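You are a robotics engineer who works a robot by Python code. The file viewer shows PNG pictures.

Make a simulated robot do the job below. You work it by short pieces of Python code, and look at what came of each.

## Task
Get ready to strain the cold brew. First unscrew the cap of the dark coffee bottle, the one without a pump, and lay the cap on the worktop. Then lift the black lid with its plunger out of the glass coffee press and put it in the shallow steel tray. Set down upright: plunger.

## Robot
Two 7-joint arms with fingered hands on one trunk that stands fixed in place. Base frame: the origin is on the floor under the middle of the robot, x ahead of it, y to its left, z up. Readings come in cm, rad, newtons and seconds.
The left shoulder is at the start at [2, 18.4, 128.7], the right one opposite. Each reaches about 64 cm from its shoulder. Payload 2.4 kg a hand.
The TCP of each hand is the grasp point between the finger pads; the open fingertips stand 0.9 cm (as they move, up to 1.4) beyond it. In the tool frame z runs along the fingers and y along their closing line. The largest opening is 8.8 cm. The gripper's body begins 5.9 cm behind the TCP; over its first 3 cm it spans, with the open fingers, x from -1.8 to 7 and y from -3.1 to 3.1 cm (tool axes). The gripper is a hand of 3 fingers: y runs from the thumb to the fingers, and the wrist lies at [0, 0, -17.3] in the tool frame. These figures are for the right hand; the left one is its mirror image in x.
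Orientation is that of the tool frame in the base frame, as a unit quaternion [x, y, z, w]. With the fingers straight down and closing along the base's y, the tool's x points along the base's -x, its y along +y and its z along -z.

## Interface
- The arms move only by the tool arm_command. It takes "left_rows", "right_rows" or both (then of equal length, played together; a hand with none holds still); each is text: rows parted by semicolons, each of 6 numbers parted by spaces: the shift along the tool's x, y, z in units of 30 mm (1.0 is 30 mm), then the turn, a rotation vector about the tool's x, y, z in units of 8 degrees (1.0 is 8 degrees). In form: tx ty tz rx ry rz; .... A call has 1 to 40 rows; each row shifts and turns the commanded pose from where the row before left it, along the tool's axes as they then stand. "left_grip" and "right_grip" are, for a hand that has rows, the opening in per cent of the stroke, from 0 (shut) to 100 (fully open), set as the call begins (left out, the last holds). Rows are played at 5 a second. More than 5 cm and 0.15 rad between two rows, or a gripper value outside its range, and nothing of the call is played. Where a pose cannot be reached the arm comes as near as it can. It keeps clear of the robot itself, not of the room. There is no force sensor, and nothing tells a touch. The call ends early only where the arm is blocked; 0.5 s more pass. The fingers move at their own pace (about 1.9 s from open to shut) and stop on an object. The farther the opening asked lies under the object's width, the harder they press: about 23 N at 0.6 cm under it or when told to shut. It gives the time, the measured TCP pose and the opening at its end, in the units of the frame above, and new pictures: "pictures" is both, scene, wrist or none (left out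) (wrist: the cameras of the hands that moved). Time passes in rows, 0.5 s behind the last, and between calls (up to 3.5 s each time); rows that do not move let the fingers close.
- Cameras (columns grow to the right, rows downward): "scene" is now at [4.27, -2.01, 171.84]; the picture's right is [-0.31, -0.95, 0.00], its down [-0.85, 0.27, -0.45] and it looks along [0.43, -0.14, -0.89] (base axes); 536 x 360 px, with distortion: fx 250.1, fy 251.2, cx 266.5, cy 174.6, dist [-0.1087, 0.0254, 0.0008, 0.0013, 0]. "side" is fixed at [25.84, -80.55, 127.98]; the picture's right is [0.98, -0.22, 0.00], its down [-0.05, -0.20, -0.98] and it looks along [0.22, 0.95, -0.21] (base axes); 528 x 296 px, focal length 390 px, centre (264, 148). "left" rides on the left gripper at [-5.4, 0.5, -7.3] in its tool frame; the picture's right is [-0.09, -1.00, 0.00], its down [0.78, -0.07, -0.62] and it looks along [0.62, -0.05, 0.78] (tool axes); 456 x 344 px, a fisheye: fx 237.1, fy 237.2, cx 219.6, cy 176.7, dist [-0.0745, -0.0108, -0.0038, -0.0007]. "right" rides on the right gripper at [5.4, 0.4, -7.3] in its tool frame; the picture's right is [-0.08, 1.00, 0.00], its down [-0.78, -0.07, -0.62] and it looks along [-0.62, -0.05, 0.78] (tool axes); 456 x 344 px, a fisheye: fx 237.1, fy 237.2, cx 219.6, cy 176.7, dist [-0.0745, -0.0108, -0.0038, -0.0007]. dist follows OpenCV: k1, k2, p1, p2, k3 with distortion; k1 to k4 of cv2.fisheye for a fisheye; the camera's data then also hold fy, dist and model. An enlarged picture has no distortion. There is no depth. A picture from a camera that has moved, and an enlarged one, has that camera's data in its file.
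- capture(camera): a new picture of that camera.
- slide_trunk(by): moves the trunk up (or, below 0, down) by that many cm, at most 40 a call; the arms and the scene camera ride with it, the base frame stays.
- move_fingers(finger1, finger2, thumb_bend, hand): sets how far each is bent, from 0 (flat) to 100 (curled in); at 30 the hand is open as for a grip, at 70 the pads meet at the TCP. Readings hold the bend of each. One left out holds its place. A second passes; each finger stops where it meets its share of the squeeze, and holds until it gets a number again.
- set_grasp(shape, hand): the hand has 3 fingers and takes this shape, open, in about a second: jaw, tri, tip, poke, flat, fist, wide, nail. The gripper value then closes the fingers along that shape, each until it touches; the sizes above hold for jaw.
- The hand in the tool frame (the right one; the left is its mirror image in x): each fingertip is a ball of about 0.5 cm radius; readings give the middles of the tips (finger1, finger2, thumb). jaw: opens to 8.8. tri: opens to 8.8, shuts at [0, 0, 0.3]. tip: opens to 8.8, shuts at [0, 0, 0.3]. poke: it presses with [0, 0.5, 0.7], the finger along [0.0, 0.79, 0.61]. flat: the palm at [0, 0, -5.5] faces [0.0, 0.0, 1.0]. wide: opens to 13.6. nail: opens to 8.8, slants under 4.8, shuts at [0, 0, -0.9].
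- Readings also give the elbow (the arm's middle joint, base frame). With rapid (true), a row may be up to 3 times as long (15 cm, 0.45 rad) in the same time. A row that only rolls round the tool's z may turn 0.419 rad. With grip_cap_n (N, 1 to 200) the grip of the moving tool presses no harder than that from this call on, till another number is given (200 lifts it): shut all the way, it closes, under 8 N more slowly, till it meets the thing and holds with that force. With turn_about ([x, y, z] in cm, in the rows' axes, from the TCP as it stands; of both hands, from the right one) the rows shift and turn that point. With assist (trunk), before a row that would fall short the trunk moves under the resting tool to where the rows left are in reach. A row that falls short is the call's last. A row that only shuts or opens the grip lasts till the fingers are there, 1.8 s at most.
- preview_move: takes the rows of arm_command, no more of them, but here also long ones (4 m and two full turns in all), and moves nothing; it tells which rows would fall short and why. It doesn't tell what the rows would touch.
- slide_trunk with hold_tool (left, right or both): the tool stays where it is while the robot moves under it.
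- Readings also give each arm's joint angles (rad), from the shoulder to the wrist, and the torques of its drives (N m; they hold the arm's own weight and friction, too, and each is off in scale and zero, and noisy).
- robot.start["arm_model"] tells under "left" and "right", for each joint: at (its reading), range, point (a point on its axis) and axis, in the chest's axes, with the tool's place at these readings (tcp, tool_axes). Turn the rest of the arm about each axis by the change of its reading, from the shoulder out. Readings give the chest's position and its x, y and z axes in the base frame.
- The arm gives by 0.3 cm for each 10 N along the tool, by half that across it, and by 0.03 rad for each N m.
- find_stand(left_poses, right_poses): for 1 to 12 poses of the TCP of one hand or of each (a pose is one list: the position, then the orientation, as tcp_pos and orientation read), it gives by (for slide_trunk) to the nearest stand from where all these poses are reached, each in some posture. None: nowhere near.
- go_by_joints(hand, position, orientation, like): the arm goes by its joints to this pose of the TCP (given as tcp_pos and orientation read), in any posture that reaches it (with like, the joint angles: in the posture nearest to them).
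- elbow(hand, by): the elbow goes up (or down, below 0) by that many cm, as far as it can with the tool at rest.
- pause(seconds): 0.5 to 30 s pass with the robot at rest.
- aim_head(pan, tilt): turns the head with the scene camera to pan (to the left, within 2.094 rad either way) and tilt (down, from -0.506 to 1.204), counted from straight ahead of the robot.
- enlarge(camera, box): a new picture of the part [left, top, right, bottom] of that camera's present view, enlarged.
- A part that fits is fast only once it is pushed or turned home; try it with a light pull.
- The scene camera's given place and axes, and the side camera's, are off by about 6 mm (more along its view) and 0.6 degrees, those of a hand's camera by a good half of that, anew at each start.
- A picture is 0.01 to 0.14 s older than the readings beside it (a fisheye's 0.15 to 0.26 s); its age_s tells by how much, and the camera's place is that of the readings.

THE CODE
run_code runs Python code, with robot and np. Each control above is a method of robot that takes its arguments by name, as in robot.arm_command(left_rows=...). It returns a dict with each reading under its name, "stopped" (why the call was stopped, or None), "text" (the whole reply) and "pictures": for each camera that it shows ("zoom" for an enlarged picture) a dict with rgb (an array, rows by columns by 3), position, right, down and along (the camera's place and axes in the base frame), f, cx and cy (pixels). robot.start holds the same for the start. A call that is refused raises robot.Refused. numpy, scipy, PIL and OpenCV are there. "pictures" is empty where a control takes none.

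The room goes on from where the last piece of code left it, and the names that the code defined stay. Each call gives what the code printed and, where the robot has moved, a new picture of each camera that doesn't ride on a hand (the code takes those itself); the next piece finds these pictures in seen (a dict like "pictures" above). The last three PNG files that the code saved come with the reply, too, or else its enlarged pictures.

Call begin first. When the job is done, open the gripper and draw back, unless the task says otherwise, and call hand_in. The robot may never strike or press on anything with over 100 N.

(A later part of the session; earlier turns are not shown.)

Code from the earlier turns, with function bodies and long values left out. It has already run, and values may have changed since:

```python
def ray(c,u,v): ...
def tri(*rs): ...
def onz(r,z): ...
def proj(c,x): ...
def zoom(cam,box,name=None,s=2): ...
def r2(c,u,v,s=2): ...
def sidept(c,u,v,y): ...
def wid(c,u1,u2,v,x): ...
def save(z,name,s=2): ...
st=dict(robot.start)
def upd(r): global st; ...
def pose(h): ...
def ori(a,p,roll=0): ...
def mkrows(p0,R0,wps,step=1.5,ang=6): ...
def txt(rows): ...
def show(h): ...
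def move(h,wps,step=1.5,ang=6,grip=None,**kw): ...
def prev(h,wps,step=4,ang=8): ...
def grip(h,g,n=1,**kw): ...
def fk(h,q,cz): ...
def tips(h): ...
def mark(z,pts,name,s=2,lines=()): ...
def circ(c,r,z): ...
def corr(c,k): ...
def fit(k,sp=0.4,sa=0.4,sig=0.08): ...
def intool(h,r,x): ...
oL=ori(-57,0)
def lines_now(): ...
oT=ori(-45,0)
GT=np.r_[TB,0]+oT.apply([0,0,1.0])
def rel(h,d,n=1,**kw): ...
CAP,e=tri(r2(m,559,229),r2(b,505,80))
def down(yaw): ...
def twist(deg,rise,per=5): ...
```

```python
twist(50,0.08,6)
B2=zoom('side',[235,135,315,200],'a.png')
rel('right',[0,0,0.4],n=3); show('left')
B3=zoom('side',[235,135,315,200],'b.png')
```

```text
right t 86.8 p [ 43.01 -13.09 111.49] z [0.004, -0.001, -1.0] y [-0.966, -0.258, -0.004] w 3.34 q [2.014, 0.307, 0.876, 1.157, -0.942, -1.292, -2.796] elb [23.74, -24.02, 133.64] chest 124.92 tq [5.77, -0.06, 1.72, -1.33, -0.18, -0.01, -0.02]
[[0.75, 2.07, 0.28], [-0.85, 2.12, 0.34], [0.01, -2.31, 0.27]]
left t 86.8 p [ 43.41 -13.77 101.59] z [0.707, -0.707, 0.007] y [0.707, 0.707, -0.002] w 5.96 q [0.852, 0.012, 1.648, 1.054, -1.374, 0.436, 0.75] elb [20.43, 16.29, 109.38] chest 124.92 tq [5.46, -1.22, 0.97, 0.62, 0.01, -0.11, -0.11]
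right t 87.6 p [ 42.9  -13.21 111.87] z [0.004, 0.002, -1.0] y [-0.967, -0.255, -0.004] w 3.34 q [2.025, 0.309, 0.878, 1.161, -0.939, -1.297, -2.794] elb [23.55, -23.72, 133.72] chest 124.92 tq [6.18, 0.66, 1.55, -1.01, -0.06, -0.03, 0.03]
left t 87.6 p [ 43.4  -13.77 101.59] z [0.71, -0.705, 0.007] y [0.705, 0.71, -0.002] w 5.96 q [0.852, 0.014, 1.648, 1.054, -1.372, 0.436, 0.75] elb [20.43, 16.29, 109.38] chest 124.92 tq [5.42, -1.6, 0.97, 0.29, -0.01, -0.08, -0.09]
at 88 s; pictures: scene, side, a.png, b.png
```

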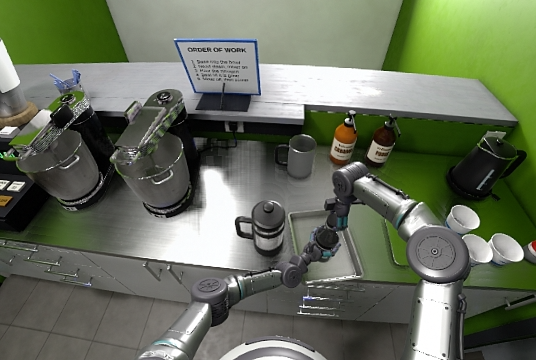

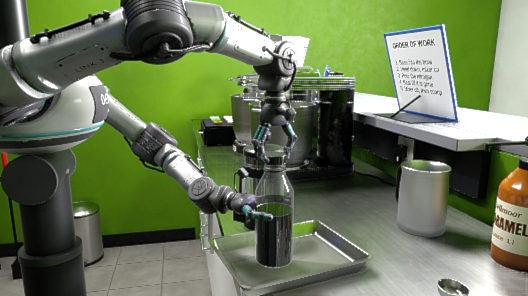

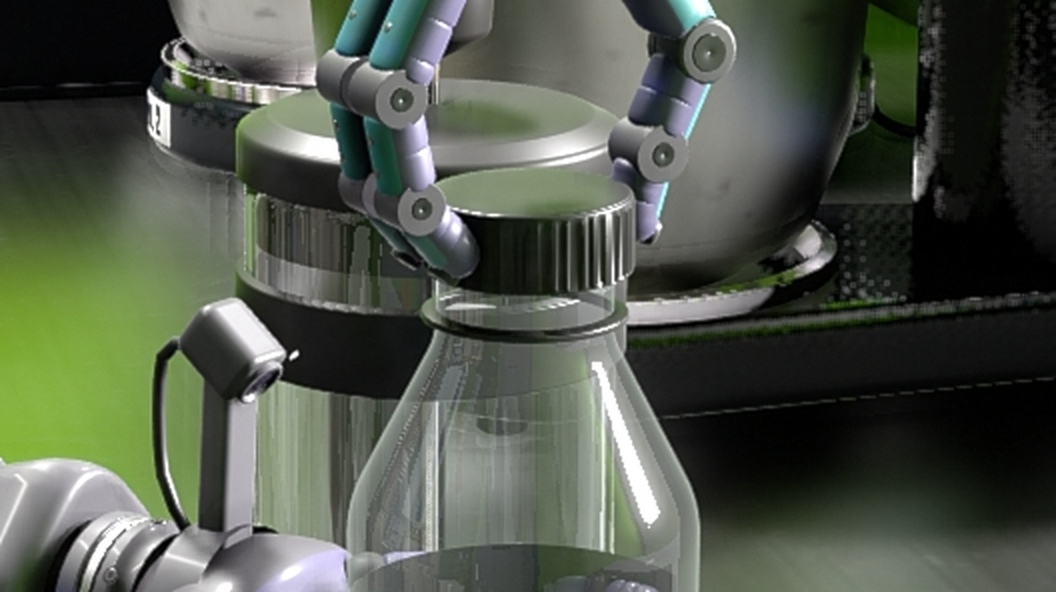

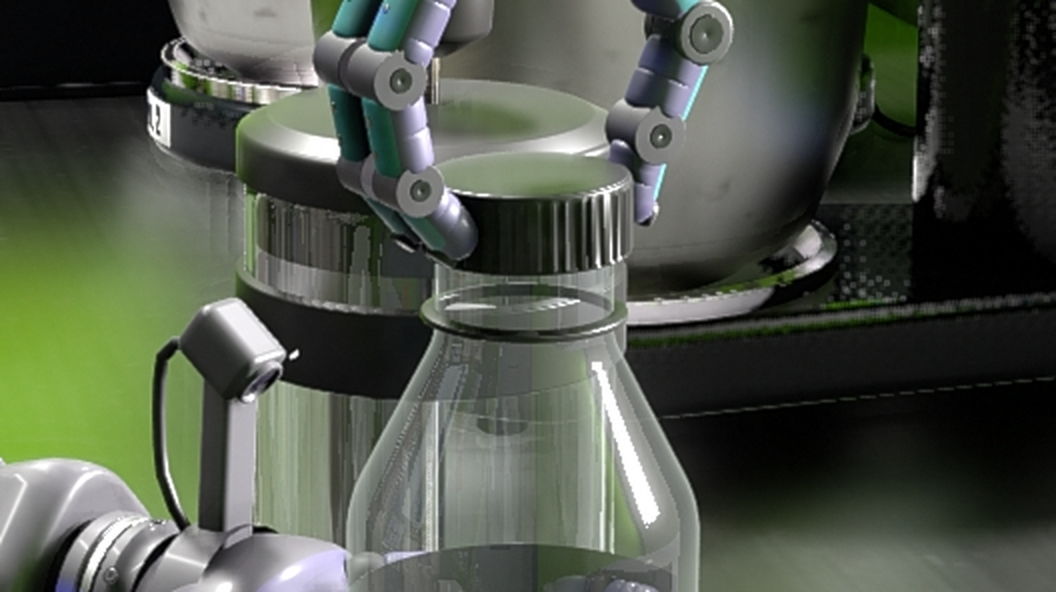

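```python
rel('right',[0,0,3.0],n=8)
B3=zoom('side',[235,125,315,190],'b.png')
move('right',[((42,-22,117),down(85)),((40.8,-31,112),down(75)),((40.8,-31,98),down(75))],step=1.2)
M=zoom('scene',[320,180,450,290],'a.png')
R1=zoom('right',[40,20,400,340],'c.png')
```

```text
right t 89.7 p [ 42.81 -13.18 115.04] z [0.004, 0.002, -1.0] y [-0.967, -0.255, -0.004] w 3.34 q [2.08, 0.3, 0.894, 1.121, -0.904, -1.379, -2.819] elb [23.07, -23.13, 134.98] chest 124.92 tq [5.51, -0.44, 1.7, -1.19, -0.01, 0.02, -0.07]
right t 96.7 p [ 40.98 -31.06  97.99] z [0.002, -0.009, -1.0] y [-0.967, 0.255, -0.004] w 3.34 q [1.74, 0.684, 0.7, 1.089, -1.038, -0.991, -2.697] elb [21.66, -32.29, 126.18] chest 124.9 tq [5.88, 0.21, 1.32, -0.66, -0.11, -0.06, 0.02]
at 97 s; pictures: scene, side, b.png, a.png, c.png
```

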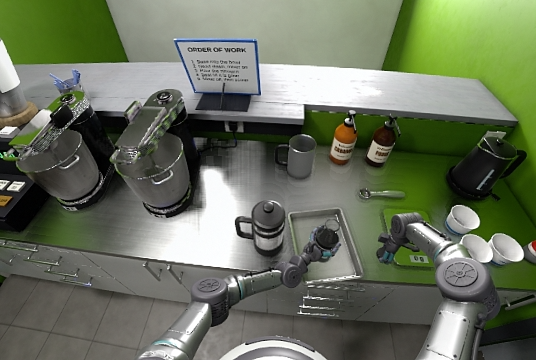

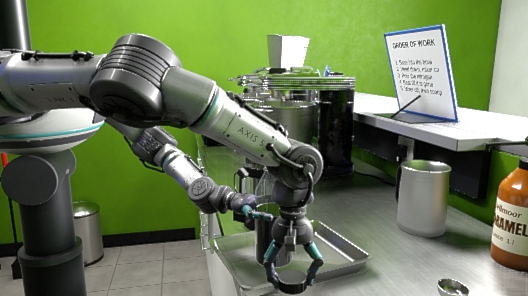

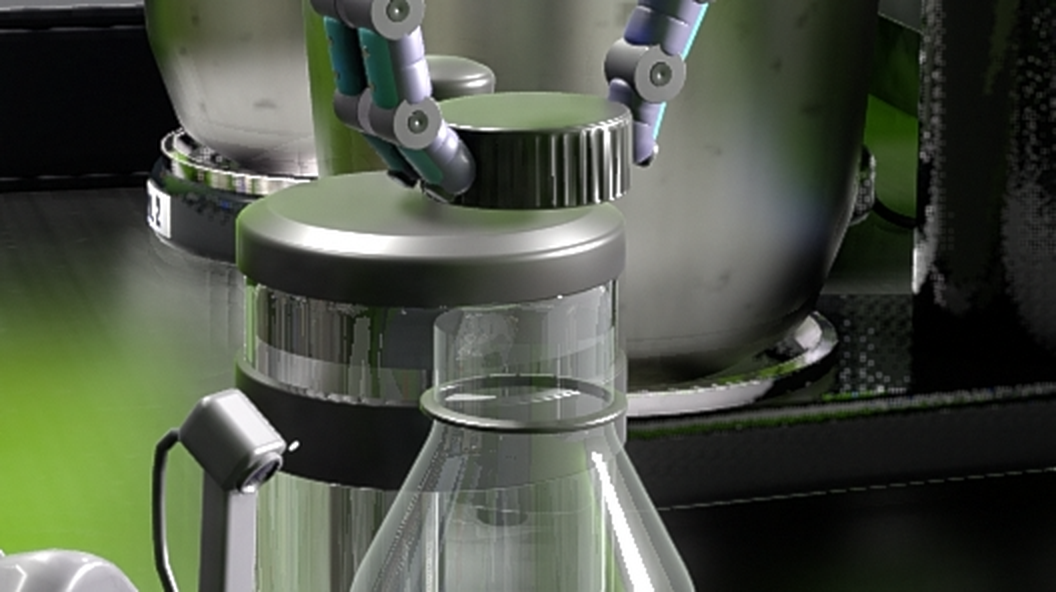

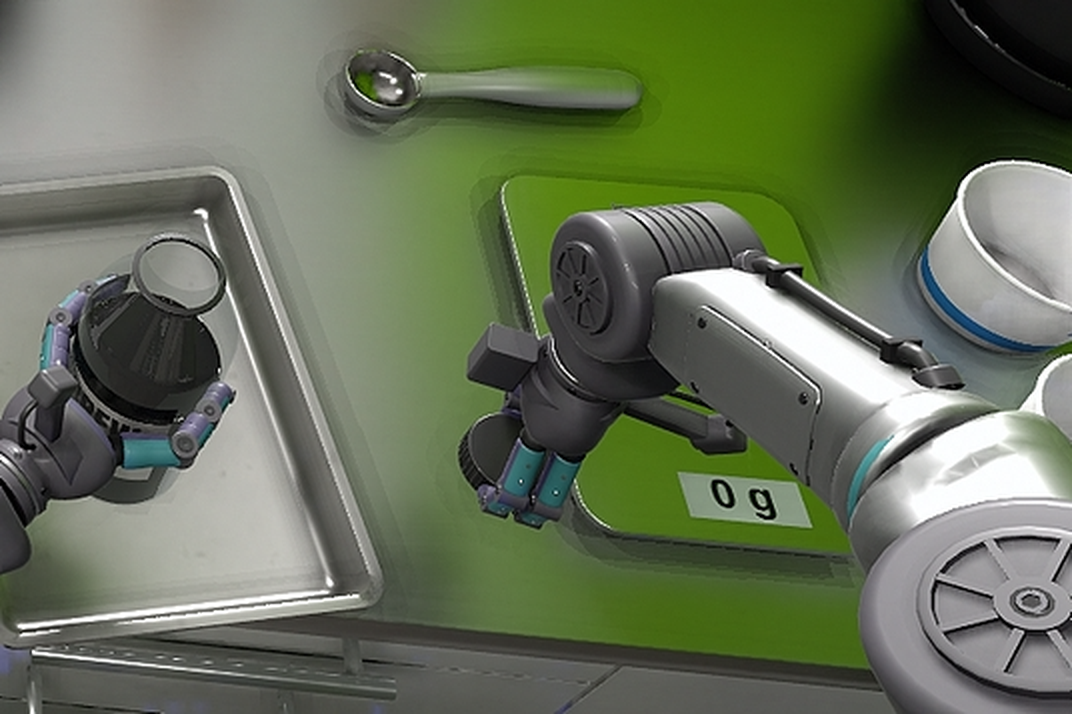

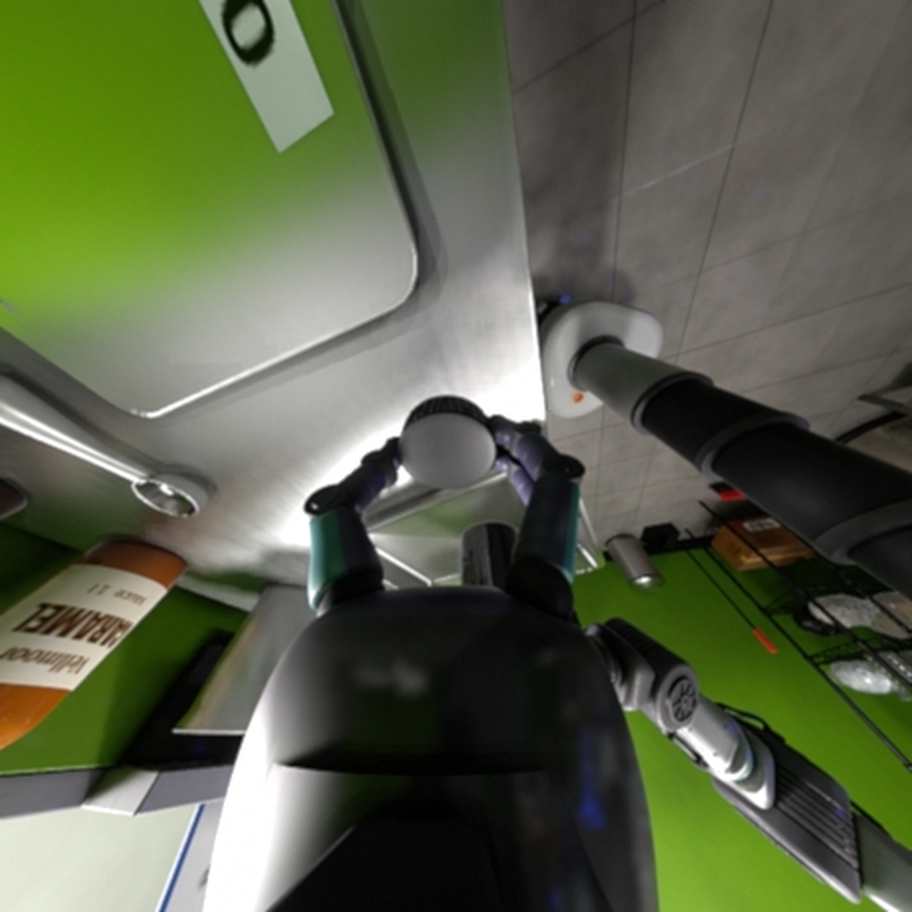

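```python
m=corr(M,'scene')
print('scale edge',onz(r2(m,503,190),93),onz(r2(m,578,500),93),'tray',onz(r2(m,380,590),93.7), onz(r2(m,300,350),93.7))
move('right',[((41,-30.2,93.0),down(75))],step=0.7)
for i in range(5):
    rel('right',[0,0,-0.25])
    if st['right_joint torques'][0]<3.8: break
R1=zoom('right',[100,60,380,340],'c.png')
M=zoom('scene',[345,220,415,285],'a.png')
```

```text
scale edge [ 60.67 -36.9   93.  ] [ 41.56 -36.72  93.  ] tray [ 35.58 -25.53  93.7 ] [ 48.35 -23.22  93.7 ]
right t 98.8 p [ 41.08 -30.12  92.88] z [-0.0, 0.01, -1.0] y [-0.965, 0.263, 0.003] w 3.34 q [1.56, 0.609, 0.73, 0.951, -0.986, -0.908, -2.737] elb [22.72, -30.75, 122.43] chest 124.9 tq [6.06, 0.1, 1.03, -0.63, -0.12, 0.14, 0.02]
right t 99.3 p [ 40.9  -30.17  92.91] z [-0.002, 0.009, -1.0] y [-0.965, 0.262, 0.004] w 3.35 q [1.559, 0.609, 0.728, 0.953, -0.99, -0.901, -2.737] elb [22.72, -30.75, 122.43] chest 124.9 tq [5.48, 0.01, 1.37, -1.02, 0.02, 0.05, -0.04]
right t 100.0 p [ 41.01 -30.13  92.63] z [0.002, 0.004, -1.0] y [-0.965, 0.261, -0.001] w 3.35 q [1.548, 0.604, 0.73, 0.941, -0.984, -0.899, -2.742] elb [22.82, -30.85, 122.4] chest 124.9 tq [5.25, 0.03, 1.42, -1.15, 0.09, -0.1, -0.07]
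right t 100.5 p [ 40.99 -30.15  92.32] z [0.001, 0.006, -1.0] y [-0.965, 0.263, 0.001] w 3.35 q [1.534, 0.599, 0.735, 0.923, -0.981, -0.899, -2.751] elb [22.49, -30.57, 122.3] chest 124.9 tq [5.56, 0.14, 1.29, -1.0, 0.0, 0.1, -0.05]
right t 101.0 p [ 41.09 -30.15  92.22] z [0.001, 0.006, -1.0] y [-0.965, 0.263, 0.001] w 3.35 q [1.525, 0.593, 0.737, 0.913, -0.977, -0.899, -2.756] elb [22.81, -30.46, 121.95] chest 124.9 tq [5.3, 0.16, 1.17, -0.81, 0.04, 0.02, -0.06]
right t 101.4 p [ 41.1  -30.08  92.09] z [0.002, 0.007, -1.0] y [-0.965, 0.261, -0.0] w 3.38 q [1.522, 0.592, 0.738, 0.909, -0.976, -0.897, -2.758] elb [22.83, -30.17, 122.12] chest 124.91 tq [4.25, 1.06, 0.27, -0.06, -0.12, -0.02, -0.03]
at 101 s; pictures: scene, side, c.png, a.png
```

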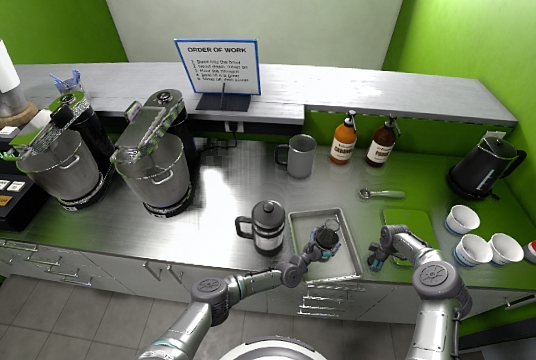

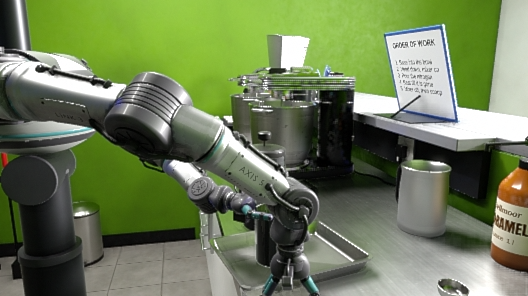

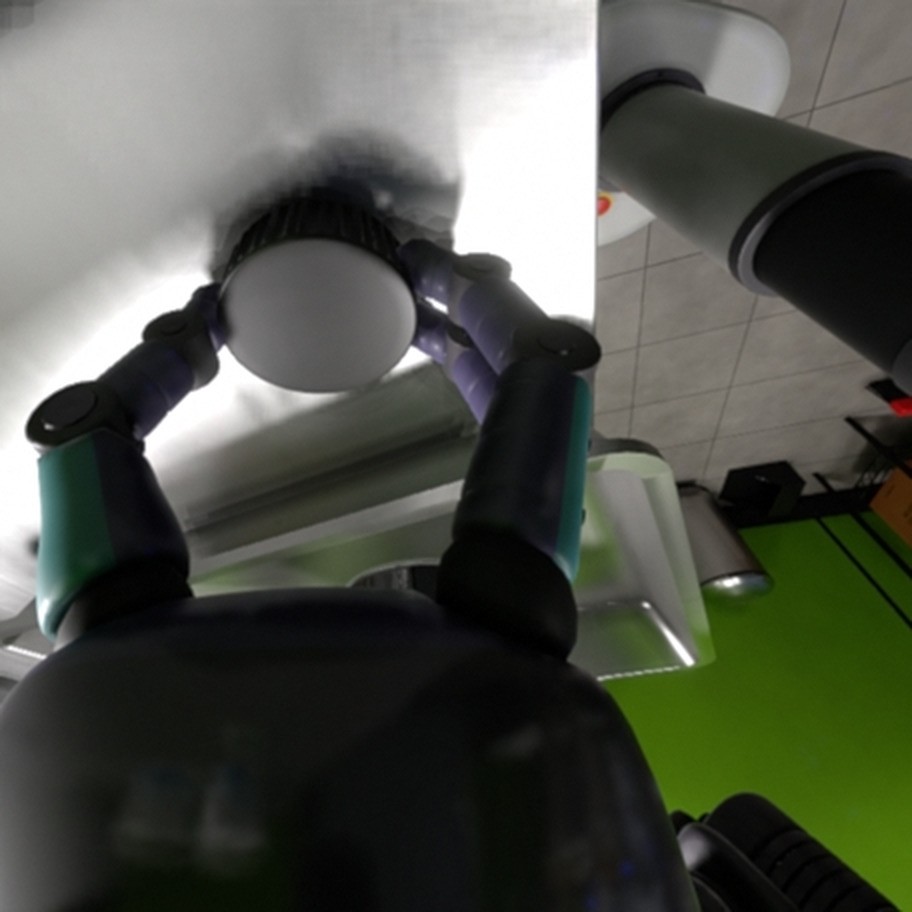

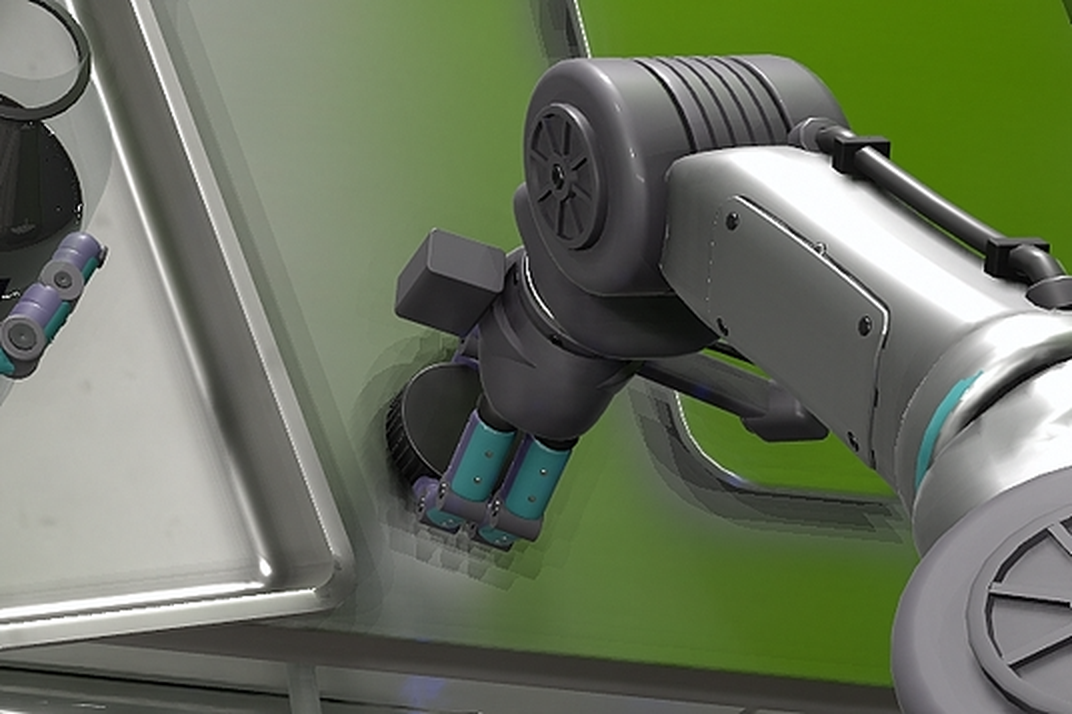

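```python
grip('right',62,n=4)
rel('right',[0,0,4],n=6)
move('right',[((39,-30,112),down(70)),((32,-30,131),down(0))],step=1.5,grip=100)
M=zoom('scene',[240,170,420,300],'a.png')
B2=zoom('side',[200,130,380,296],'b.png')
```

```text
right t 103.7 p [ 40.91 -30.12  92.01] z [-0.003, 0.008, -1.0] y [-0.965, 0.262, 0.005] w 3.57 q [1.518, 0.59, 0.738, 0.906, -0.972, -0.901, -2.759] elb [22.83, -30.17, 122.12] chest 124.89 tq [4.88, 0.58, 0.9, -0.67, -0.15, 0.66, -0.03]
right t 105.3 p [ 40.95 -30.16  95.81] z [-0.001, 0.004, -1.0] y [-0.965, 0.261, 0.002] w 3.79 q [1.677, 0.646, 0.691, 1.058, -1.002, -0.937, -2.697] elb [21.9, -31.66, 125.21] chest 124.89 tq [6.01, -0.18, 1.43, -1.13, 0.09, -0.09, -0.05]
right t 110.7 p [ 32.1  -30.03 130.99] z [0.004, 0.004, -1.0] y [0.002, 1.0, 0.004] w 8.7 q [2.796, 0.686, 0.508, 1.306, -0.77, -1.752, -1.367] elb [10.83, -32.7, 142.22] chest 124.99 tq [3.3, -3.63, 1.42, -0.82, -0.03, 0.02, 0.01]
at 111 s; pictures: scene, side, a.png, b.png
```

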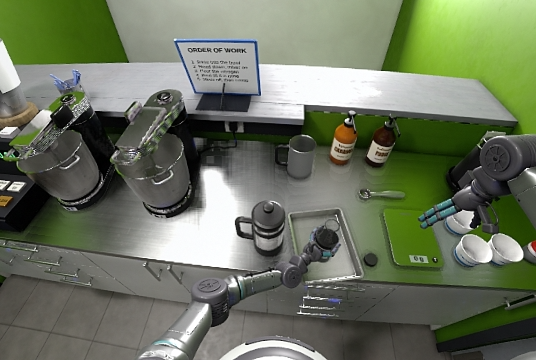

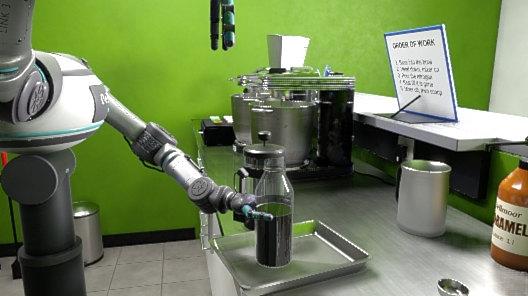

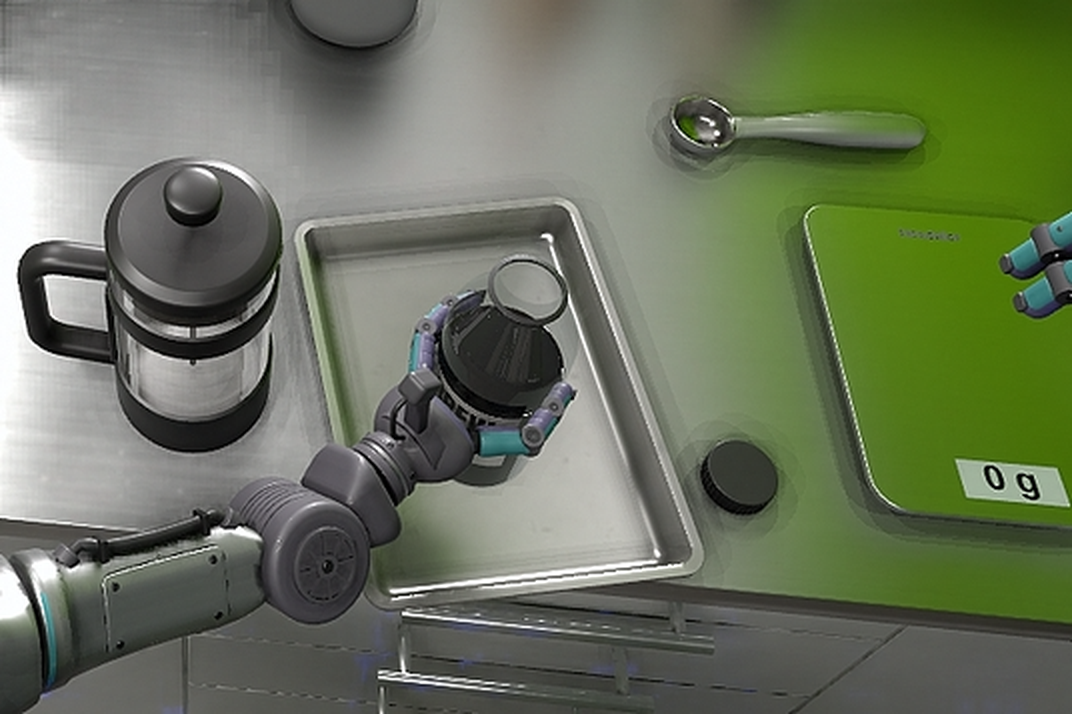

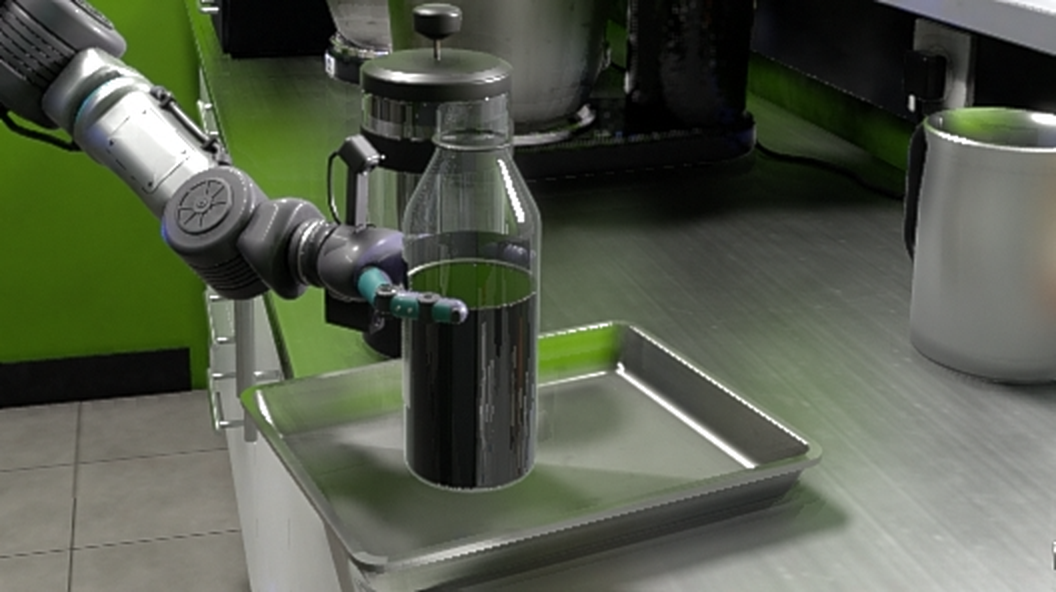

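```python
Mc=zoom('scene',[350,240,392,280],'a.png')
print(onz(r2(corr(M,'scene'),742,474),92.45))
mark(corr(Mc,'scene'),[(41.0,-30.1,92.45)],'a.png',lines=[circ((41.0,-30.1),2.08,92.45),circ((41.0,-30.1),2.08,91.0)])
print(st['right_fingertips'],st['right_bend'],st['left_fingertips'])
```

```text
[ 41.6  -29.34  92.45]
[[0.8, 4.77, 0.39], [-0.84, 4.92, 0.35], [-0.03, -4.92, 0.25]] [30.0, 30.0, 31.0] [[-0.83, 3.59, 0.29], [0.84, 3.75, 0.29], [0.07, -3.37, 0.14]]
at 111 s; pictures: a.png
```

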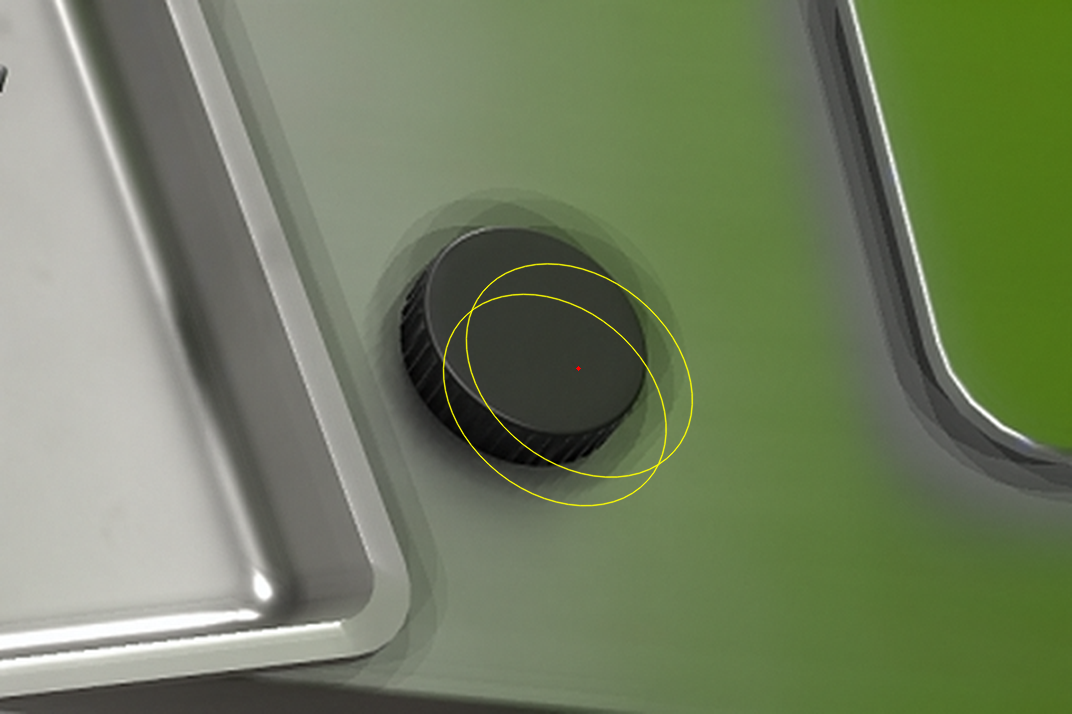

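```python
rel('left',[0,0,1.5],n=5)
print(st['left_fingertips'])
move('left',[((GT[0],GT[1],126.5),oT)],step=0.9)
B2=zoom('side',[200,20,400,200],'b.png')
move('left',[((52,-8,127),ori(-45,0)),((55.5,5,127),ori(-54,0)),((56.6,8.0,125.5),oL)],step=0.8,ang=2)
B3=zoom('side',[200,20,400,200],'c.png')
```

```text
left t 112.1 p [ 43.38 -13.76 103.06] z [0.707, -0.707, 0.006] y [0.707, 0.707, -0.002] w 6.01 q [0.845, 0.04, 1.702, 1.133, -1.262, 0.407, 0.6] elb [20.32, 16.81, 109.36] chest 125.0 tq [8.85, -2.73, 2.71, 2.26, -0.37, 0.61, -0.13]
[[-0.83, 3.59, 0.29], [0.84, 3.75, 0.29], [0.07, -3.37, 0.14]]
left t 117.9 p [ 43.54 -13.7  126.38] z [0.707, -0.707, -0.001] y [0.707, 0.707, 0.001] w 6.01 q [1.614, 0.178, 1.578, 1.628, 0.058, 0.667, -0.021] elb [25.7, 19.87, 126.01] chest 124.97 tq [9.61, -0.99, 4.29, -0.75, -0.69, -0.06, -0.12]
left t 125.6 p [ 56.44   8.05 125.65] z [0.545, -0.839, 0.002] y [0.839, 0.545, -0.001] w 6.01 q [1.618, 0.415, 1.464, 0.679, 0.122, -0.733, -0.033] elb [24.81, 25.6, 125.74] chest 124.97 tq [11.93, -1.0, 2.69, -0.68, 0.56, -0.09, -0.07]
at 126 s; pictures: scene, side, b.png, c.png
```

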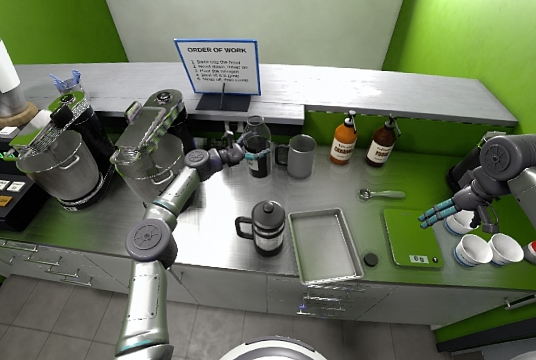

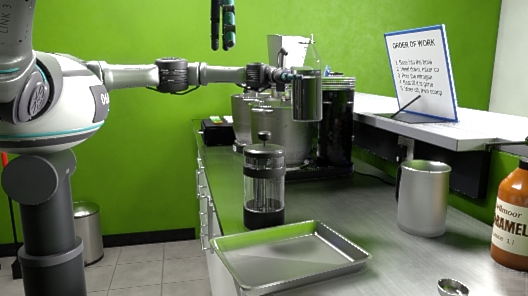

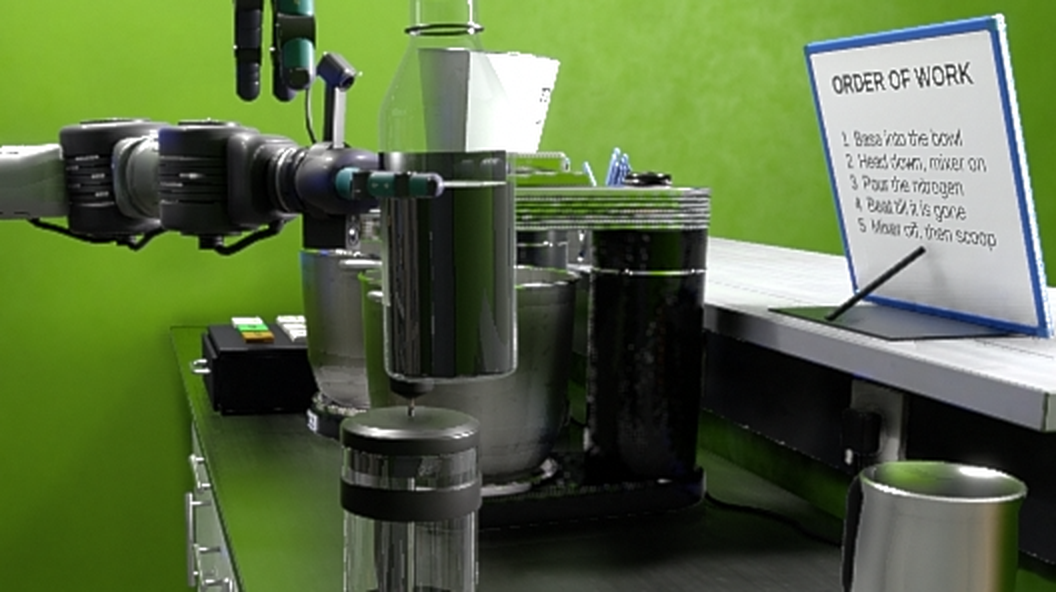

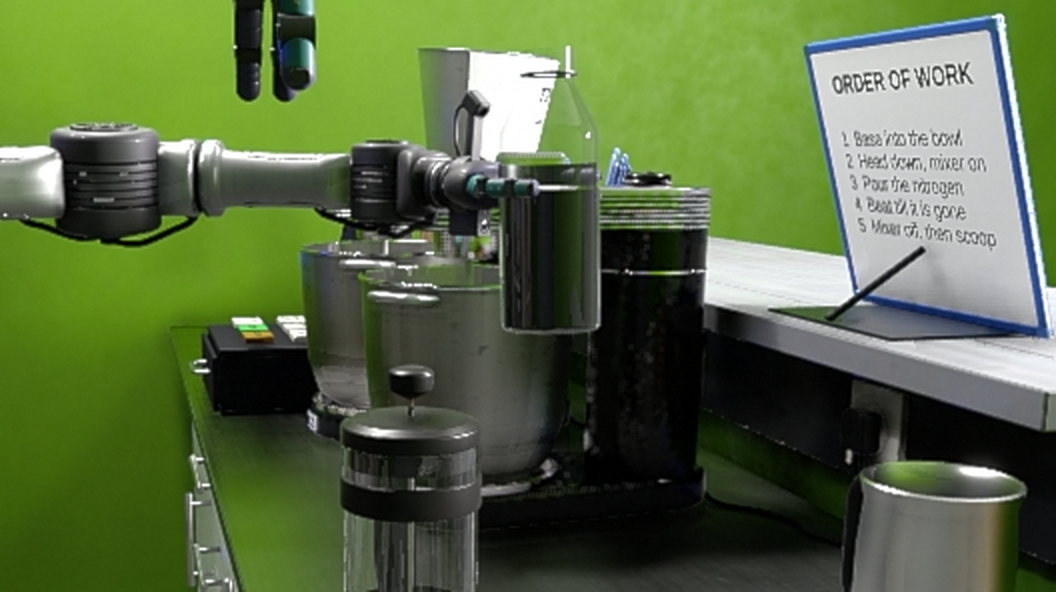

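```python
move('left',[((56.8,7.6,125.3),oL)],step=0.4)
for d in (-8,-8,-6):
    r=upd(robot.slide_trunk(by=d)); show('left')
move('left',[((56.85,7.0,102.1),oL)],step=0.3)
for i in range(6):
    rel('left',[0,0,-0.22])
    if st['left_joint torques'][0]<9.7: break
B2=zoom('side',[230,125,340,235],'b.png')
L2=zoom('left',[60,60,400,344],'c.png')
```

```text
left t 126.4 p [ 56.95   7.61 125.12] z [0.547, -0.837, 0.003] y [0.837, 0.547, 0.0] w 6.01 q [1.606, 0.367, 1.466, 0.602, 0.124, -0.761, -0.04] elb [25.5, 24.55, 125.28] chest 124.97 tq [11.95, -1.07, 2.53, -0.75, 0.61, -0.11, -0.07]
left t 127.8 p [ 56.89   7.5  117.37] z [0.546, -0.838, 0.004] y [0.838, 0.546, -0.001] w 6.01 q [1.611, 0.36, 1.428, 0.588, 0.175, -0.77, -0.061] elb [25.28, 24.18, 117.9] chest 117.15 tq [11.26, -0.89, 2.91, -0.81, 0.66, -0.06, -0.16]
left t 129.4 p [ 56.74   7.64 109.26] z [0.547, -0.837, 0.003] y [0.837, 0.547, 0.0] w 6.01 q [1.614, 0.368, 1.44, 0.607, 0.155, -0.761, -0.049] elb [25.16, 24.57, 109.89] chest 109.12 tq [11.23, -0.51, 2.92, -0.73, 0.67, -0.04, -0.15]
left t 130.7 p [ 56.79   7.44 103.26] z [0.546, -0.838, 0.001] y [0.838, 0.546, 0.001] w 6.01 q [1.609, 0.367, 1.44, 0.602, 0.159, -0.763, -0.054] elb [25.26, 24.48, 103.91] chest 103.15 tq [11.26, -0.84, 2.94, -0.69, 0.67, -0.05, -0.15]
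left t 132.0 p [ 56.82   7.14 102.18] z [0.546, -0.838, 0.003] y [0.838, 0.546, -0.002] w 6.01 q [1.581, 0.354, 1.45, 0.597, 0.168, -0.757, -0.087] elb [25.42, 24.54, 103.28] chest 103.14 tq [11.48, -1.09, 2.75, -0.87, 0.62, -0.1, -0.13]
left t 132.7 p [ 57.04   7.09 101.92] z [0.546, -0.838, 0.004] y [0.838, 0.546, -0.001] w 6.01 q [1.574, 0.351, 1.454, 0.59, 0.168, -0.759, -0.093] elb [25.37, 24.22, 103.11] chest 103.14 tq [11.31, -0.85, 2.56, -0.73, 0.61, -0.14, -0.06]
left t 133.1 p [ 56.98   7.16 101.64] z [0.546, -0.838, 0.0] y [0.838, 0.546, 0.0] w 6.01 q [1.569, 0.354, 1.456, 0.595, 0.169, -0.757, -0.099] elb [25.43, 23.91, 103.14] chest 103.14 tq [11.5, -1.02, 2.85, -0.8, 0.65, -0.12, -0.13]
left t 133.9 p [ 56.94   7.09 101.39] z [0.545, -0.839, 0.002] y [0.839, 0.545, -0.001] w 6.01 q [1.562, 0.349, 1.457, 0.586, 0.171, -0.763, -0.105] elb [25.22, 24.03, 102.94] chest 103.14 tq [11.48, -0.32, 2.48, -0.41, 0.51, -0.04, -0.14]
left t 134.2 p [ 56.83   7.08 101.4 ] z [0.545, -0.839, 0.004] y [0.839, 0.545, 0.001] w 6.0 q [1.56, 0.353, 1.459, 0.595, 0.173, -0.757, -0.11] elb [25.34, 24.3, 102.79] chest 103.15 tq [8.33, -0.85, 1.55, -0.82, 0.15, -0.16, -0.07]
at 134 s; pictures: scene, side, b.png, c.png
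```

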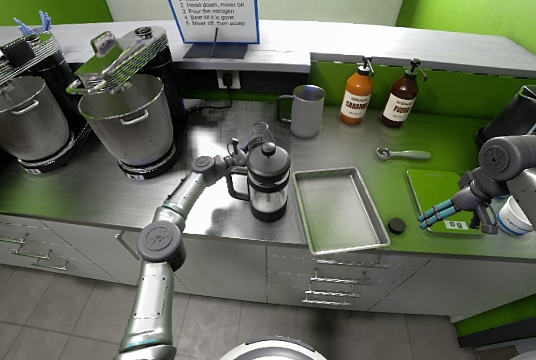

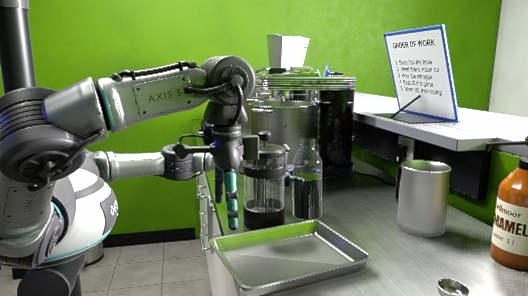

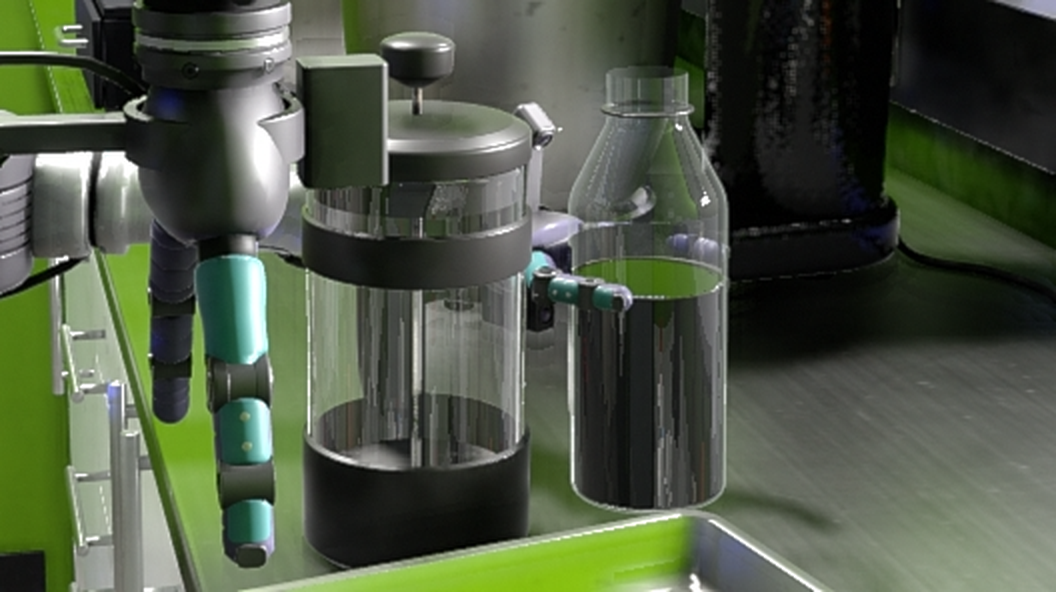

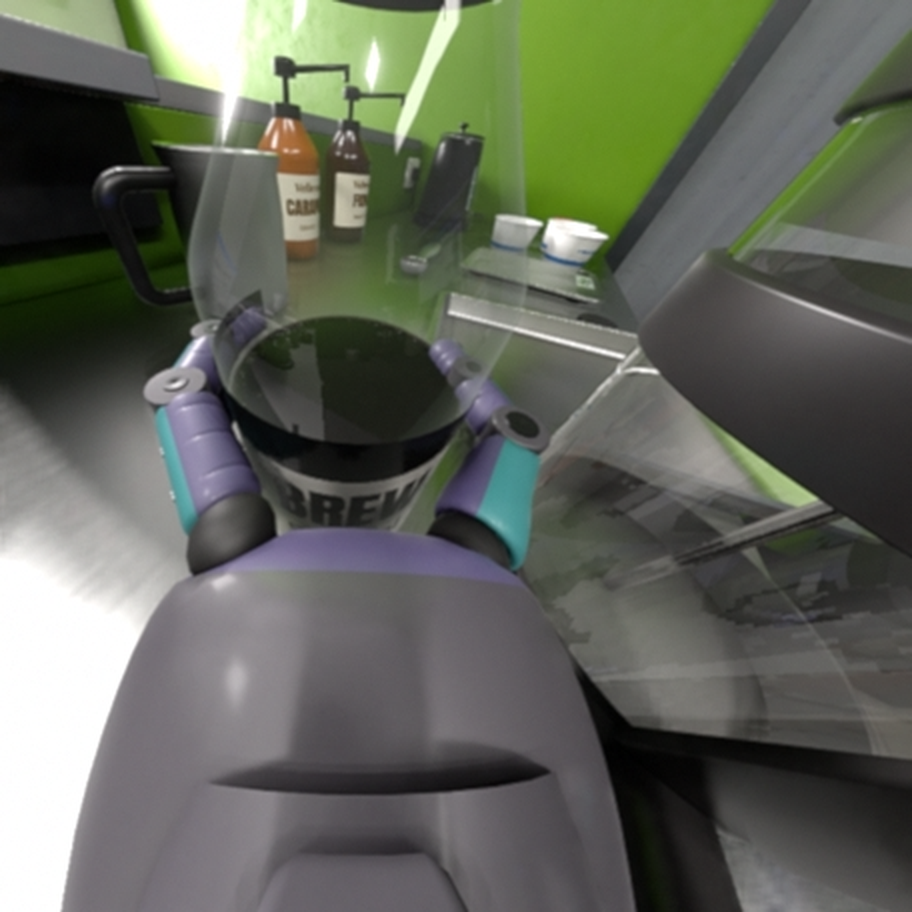

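```python
grip('left',88,n=3); print(st['left_fingertips'],st['left_bend'])
L1=zoom('left',[60,60,400,344],'a.png')
rel('left',oL.apply([0,-0.15,-0.6]),n=4,left_grip=100); grip('left',100,n=2)
r=upd(robot.move_fingers(finger1=18,finger2=18,thumb_bend=30,hand='left')); print(st['left_fingertips'],st['left_bend'])
B2=zoom('side',[230,125,340,235],'b.png')
L2=zoom('left',[60,60,400,344],'c.png')
```

```text
left t 136.0 p [ 56.8    7.07 101.19] z [0.547, -0.837, 0.003] y [0.837, 0.547, 0.0] w 7.79 q [1.559, 0.353, 1.457, 0.59, 0.173, -0.761, -0.11] elb [25.34, 24.27, 102.44] chest 103.14 tq [9.42, -0.78, 1.53, -0.55, 0.14, -0.03, -0.1]
[[-0.69, 4.38, 0.42], [0.78, 4.38, 0.28], [0.01, -4.48, 0.3]] [35.0, 35.0, 34.0]
left t 137.1 p [ 56.47   7.43 101.19] z [0.547, -0.837, 0.003] y [0.837, 0.547, 0.0] w 8.78 q [1.56, 0.405, 1.461, 0.681, 0.175, -0.724, -0.12] elb [24.68, 25.31, 102.71] chest 103.14 tq [8.83, -0.36, 1.83, -0.39, 0.15, -0.01, -0.12]
left t 137.6 p [ 56.48   7.43 101.18] z [0.546, -0.838, 0.0] y [0.838, 0.546, 0.0] w 8.78 q [1.56, 0.405, 1.461, 0.679, 0.175, -0.724, -0.12] elb [24.68, 25.31, 102.71] chest 103.14 tq [9.25, -1.08, 1.72, -0.57, 0.13, -0.03, -0.09]
[[-0.85, 5.78, 0.01], [0.81, 5.84, 0.02], [-0.03, -4.96, 0.19]] [16.0, 17.0, 19.0]
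at 139 s; pictures: scene, side, a.png, b.png, c.png
```

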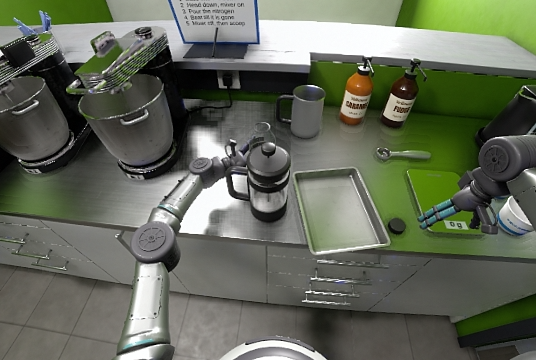

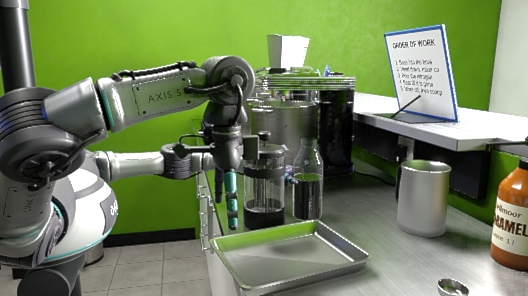

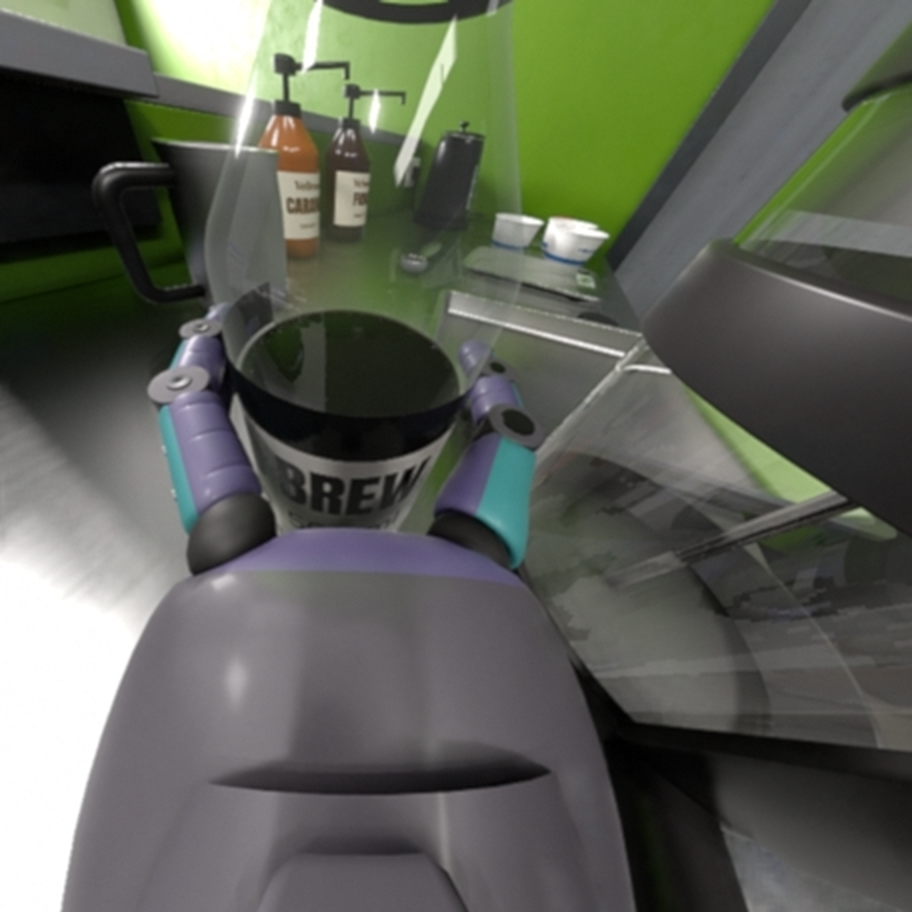

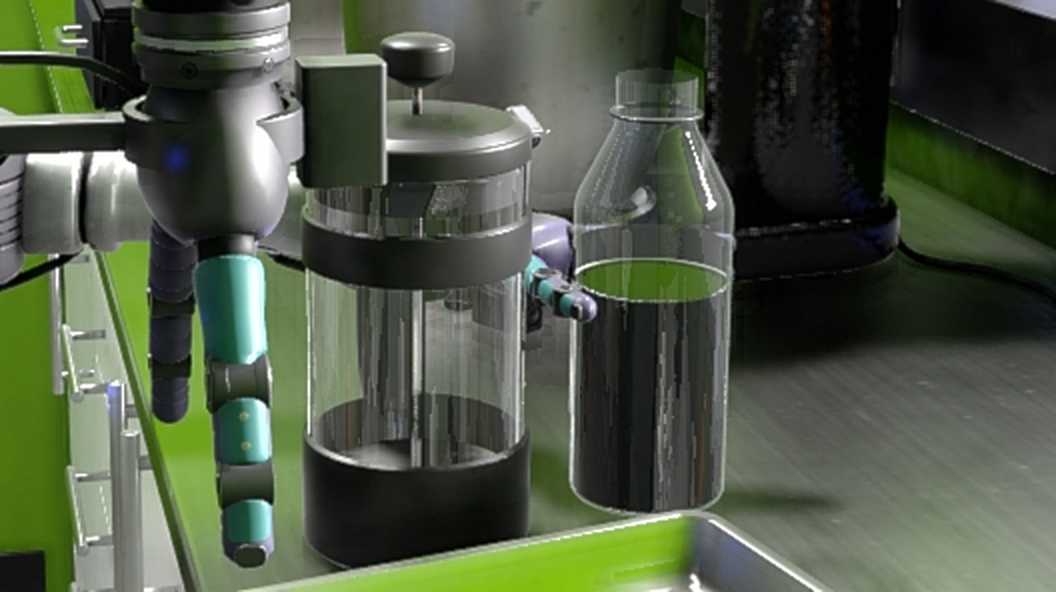

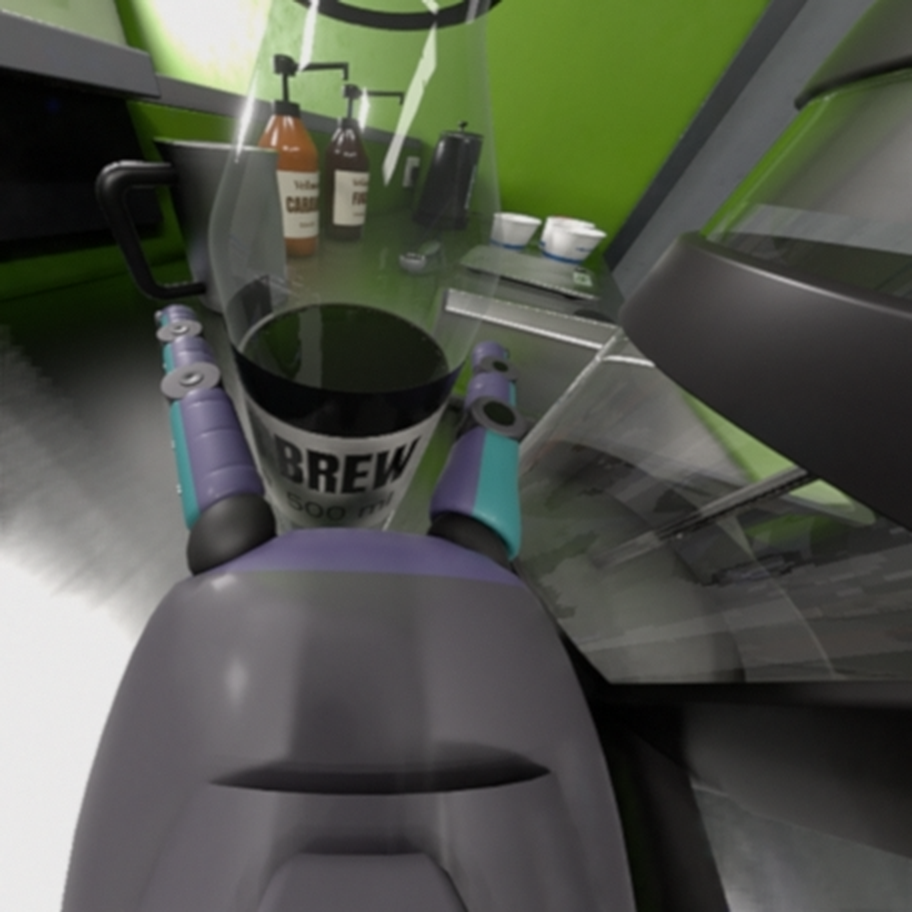

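```python
for d in (4,8,14):
    r=upd(robot.slide_trunk(by=d))
show('left')
move('left',[((42,24,128),ori(-35,10))],step=1.5,grip=100)
B2=zoom('side',[235,125,300,235],'b.png',s=3)
M=zoom('scene',[225,165,315,260],'a.png')
```

```text
left t 143.5 p [ 56.33   7.51 127.11] z [0.547, -0.837, 0.001] y [0.837, 0.547, -0.001] w 9.34 q [1.571, 0.401, 1.459, 0.674, 0.169, -0.726, -0.108] elb [25.13, 25.27, 128.75] chest 128.8 tq [9.73, -0.31, 1.57, -0.3, 0.11, 0.0, -0.07]
left t 147.0 p [ 42.21  24.11 128.07] z [0.803, -0.57, -0.172] y [0.578, 0.816, -0.002] w 8.73 q [2.604, 1.337, 0.496, 1.93, -0.187, -0.157, 0.335] elb [7.41, 41.52, 133.45] chest 128.81 tq [3.94, -5.16, 2.89, -1.04, 0.08, 0.14, -0.14]
at 147 s; pictures: scene, side, b.png, a.png
```

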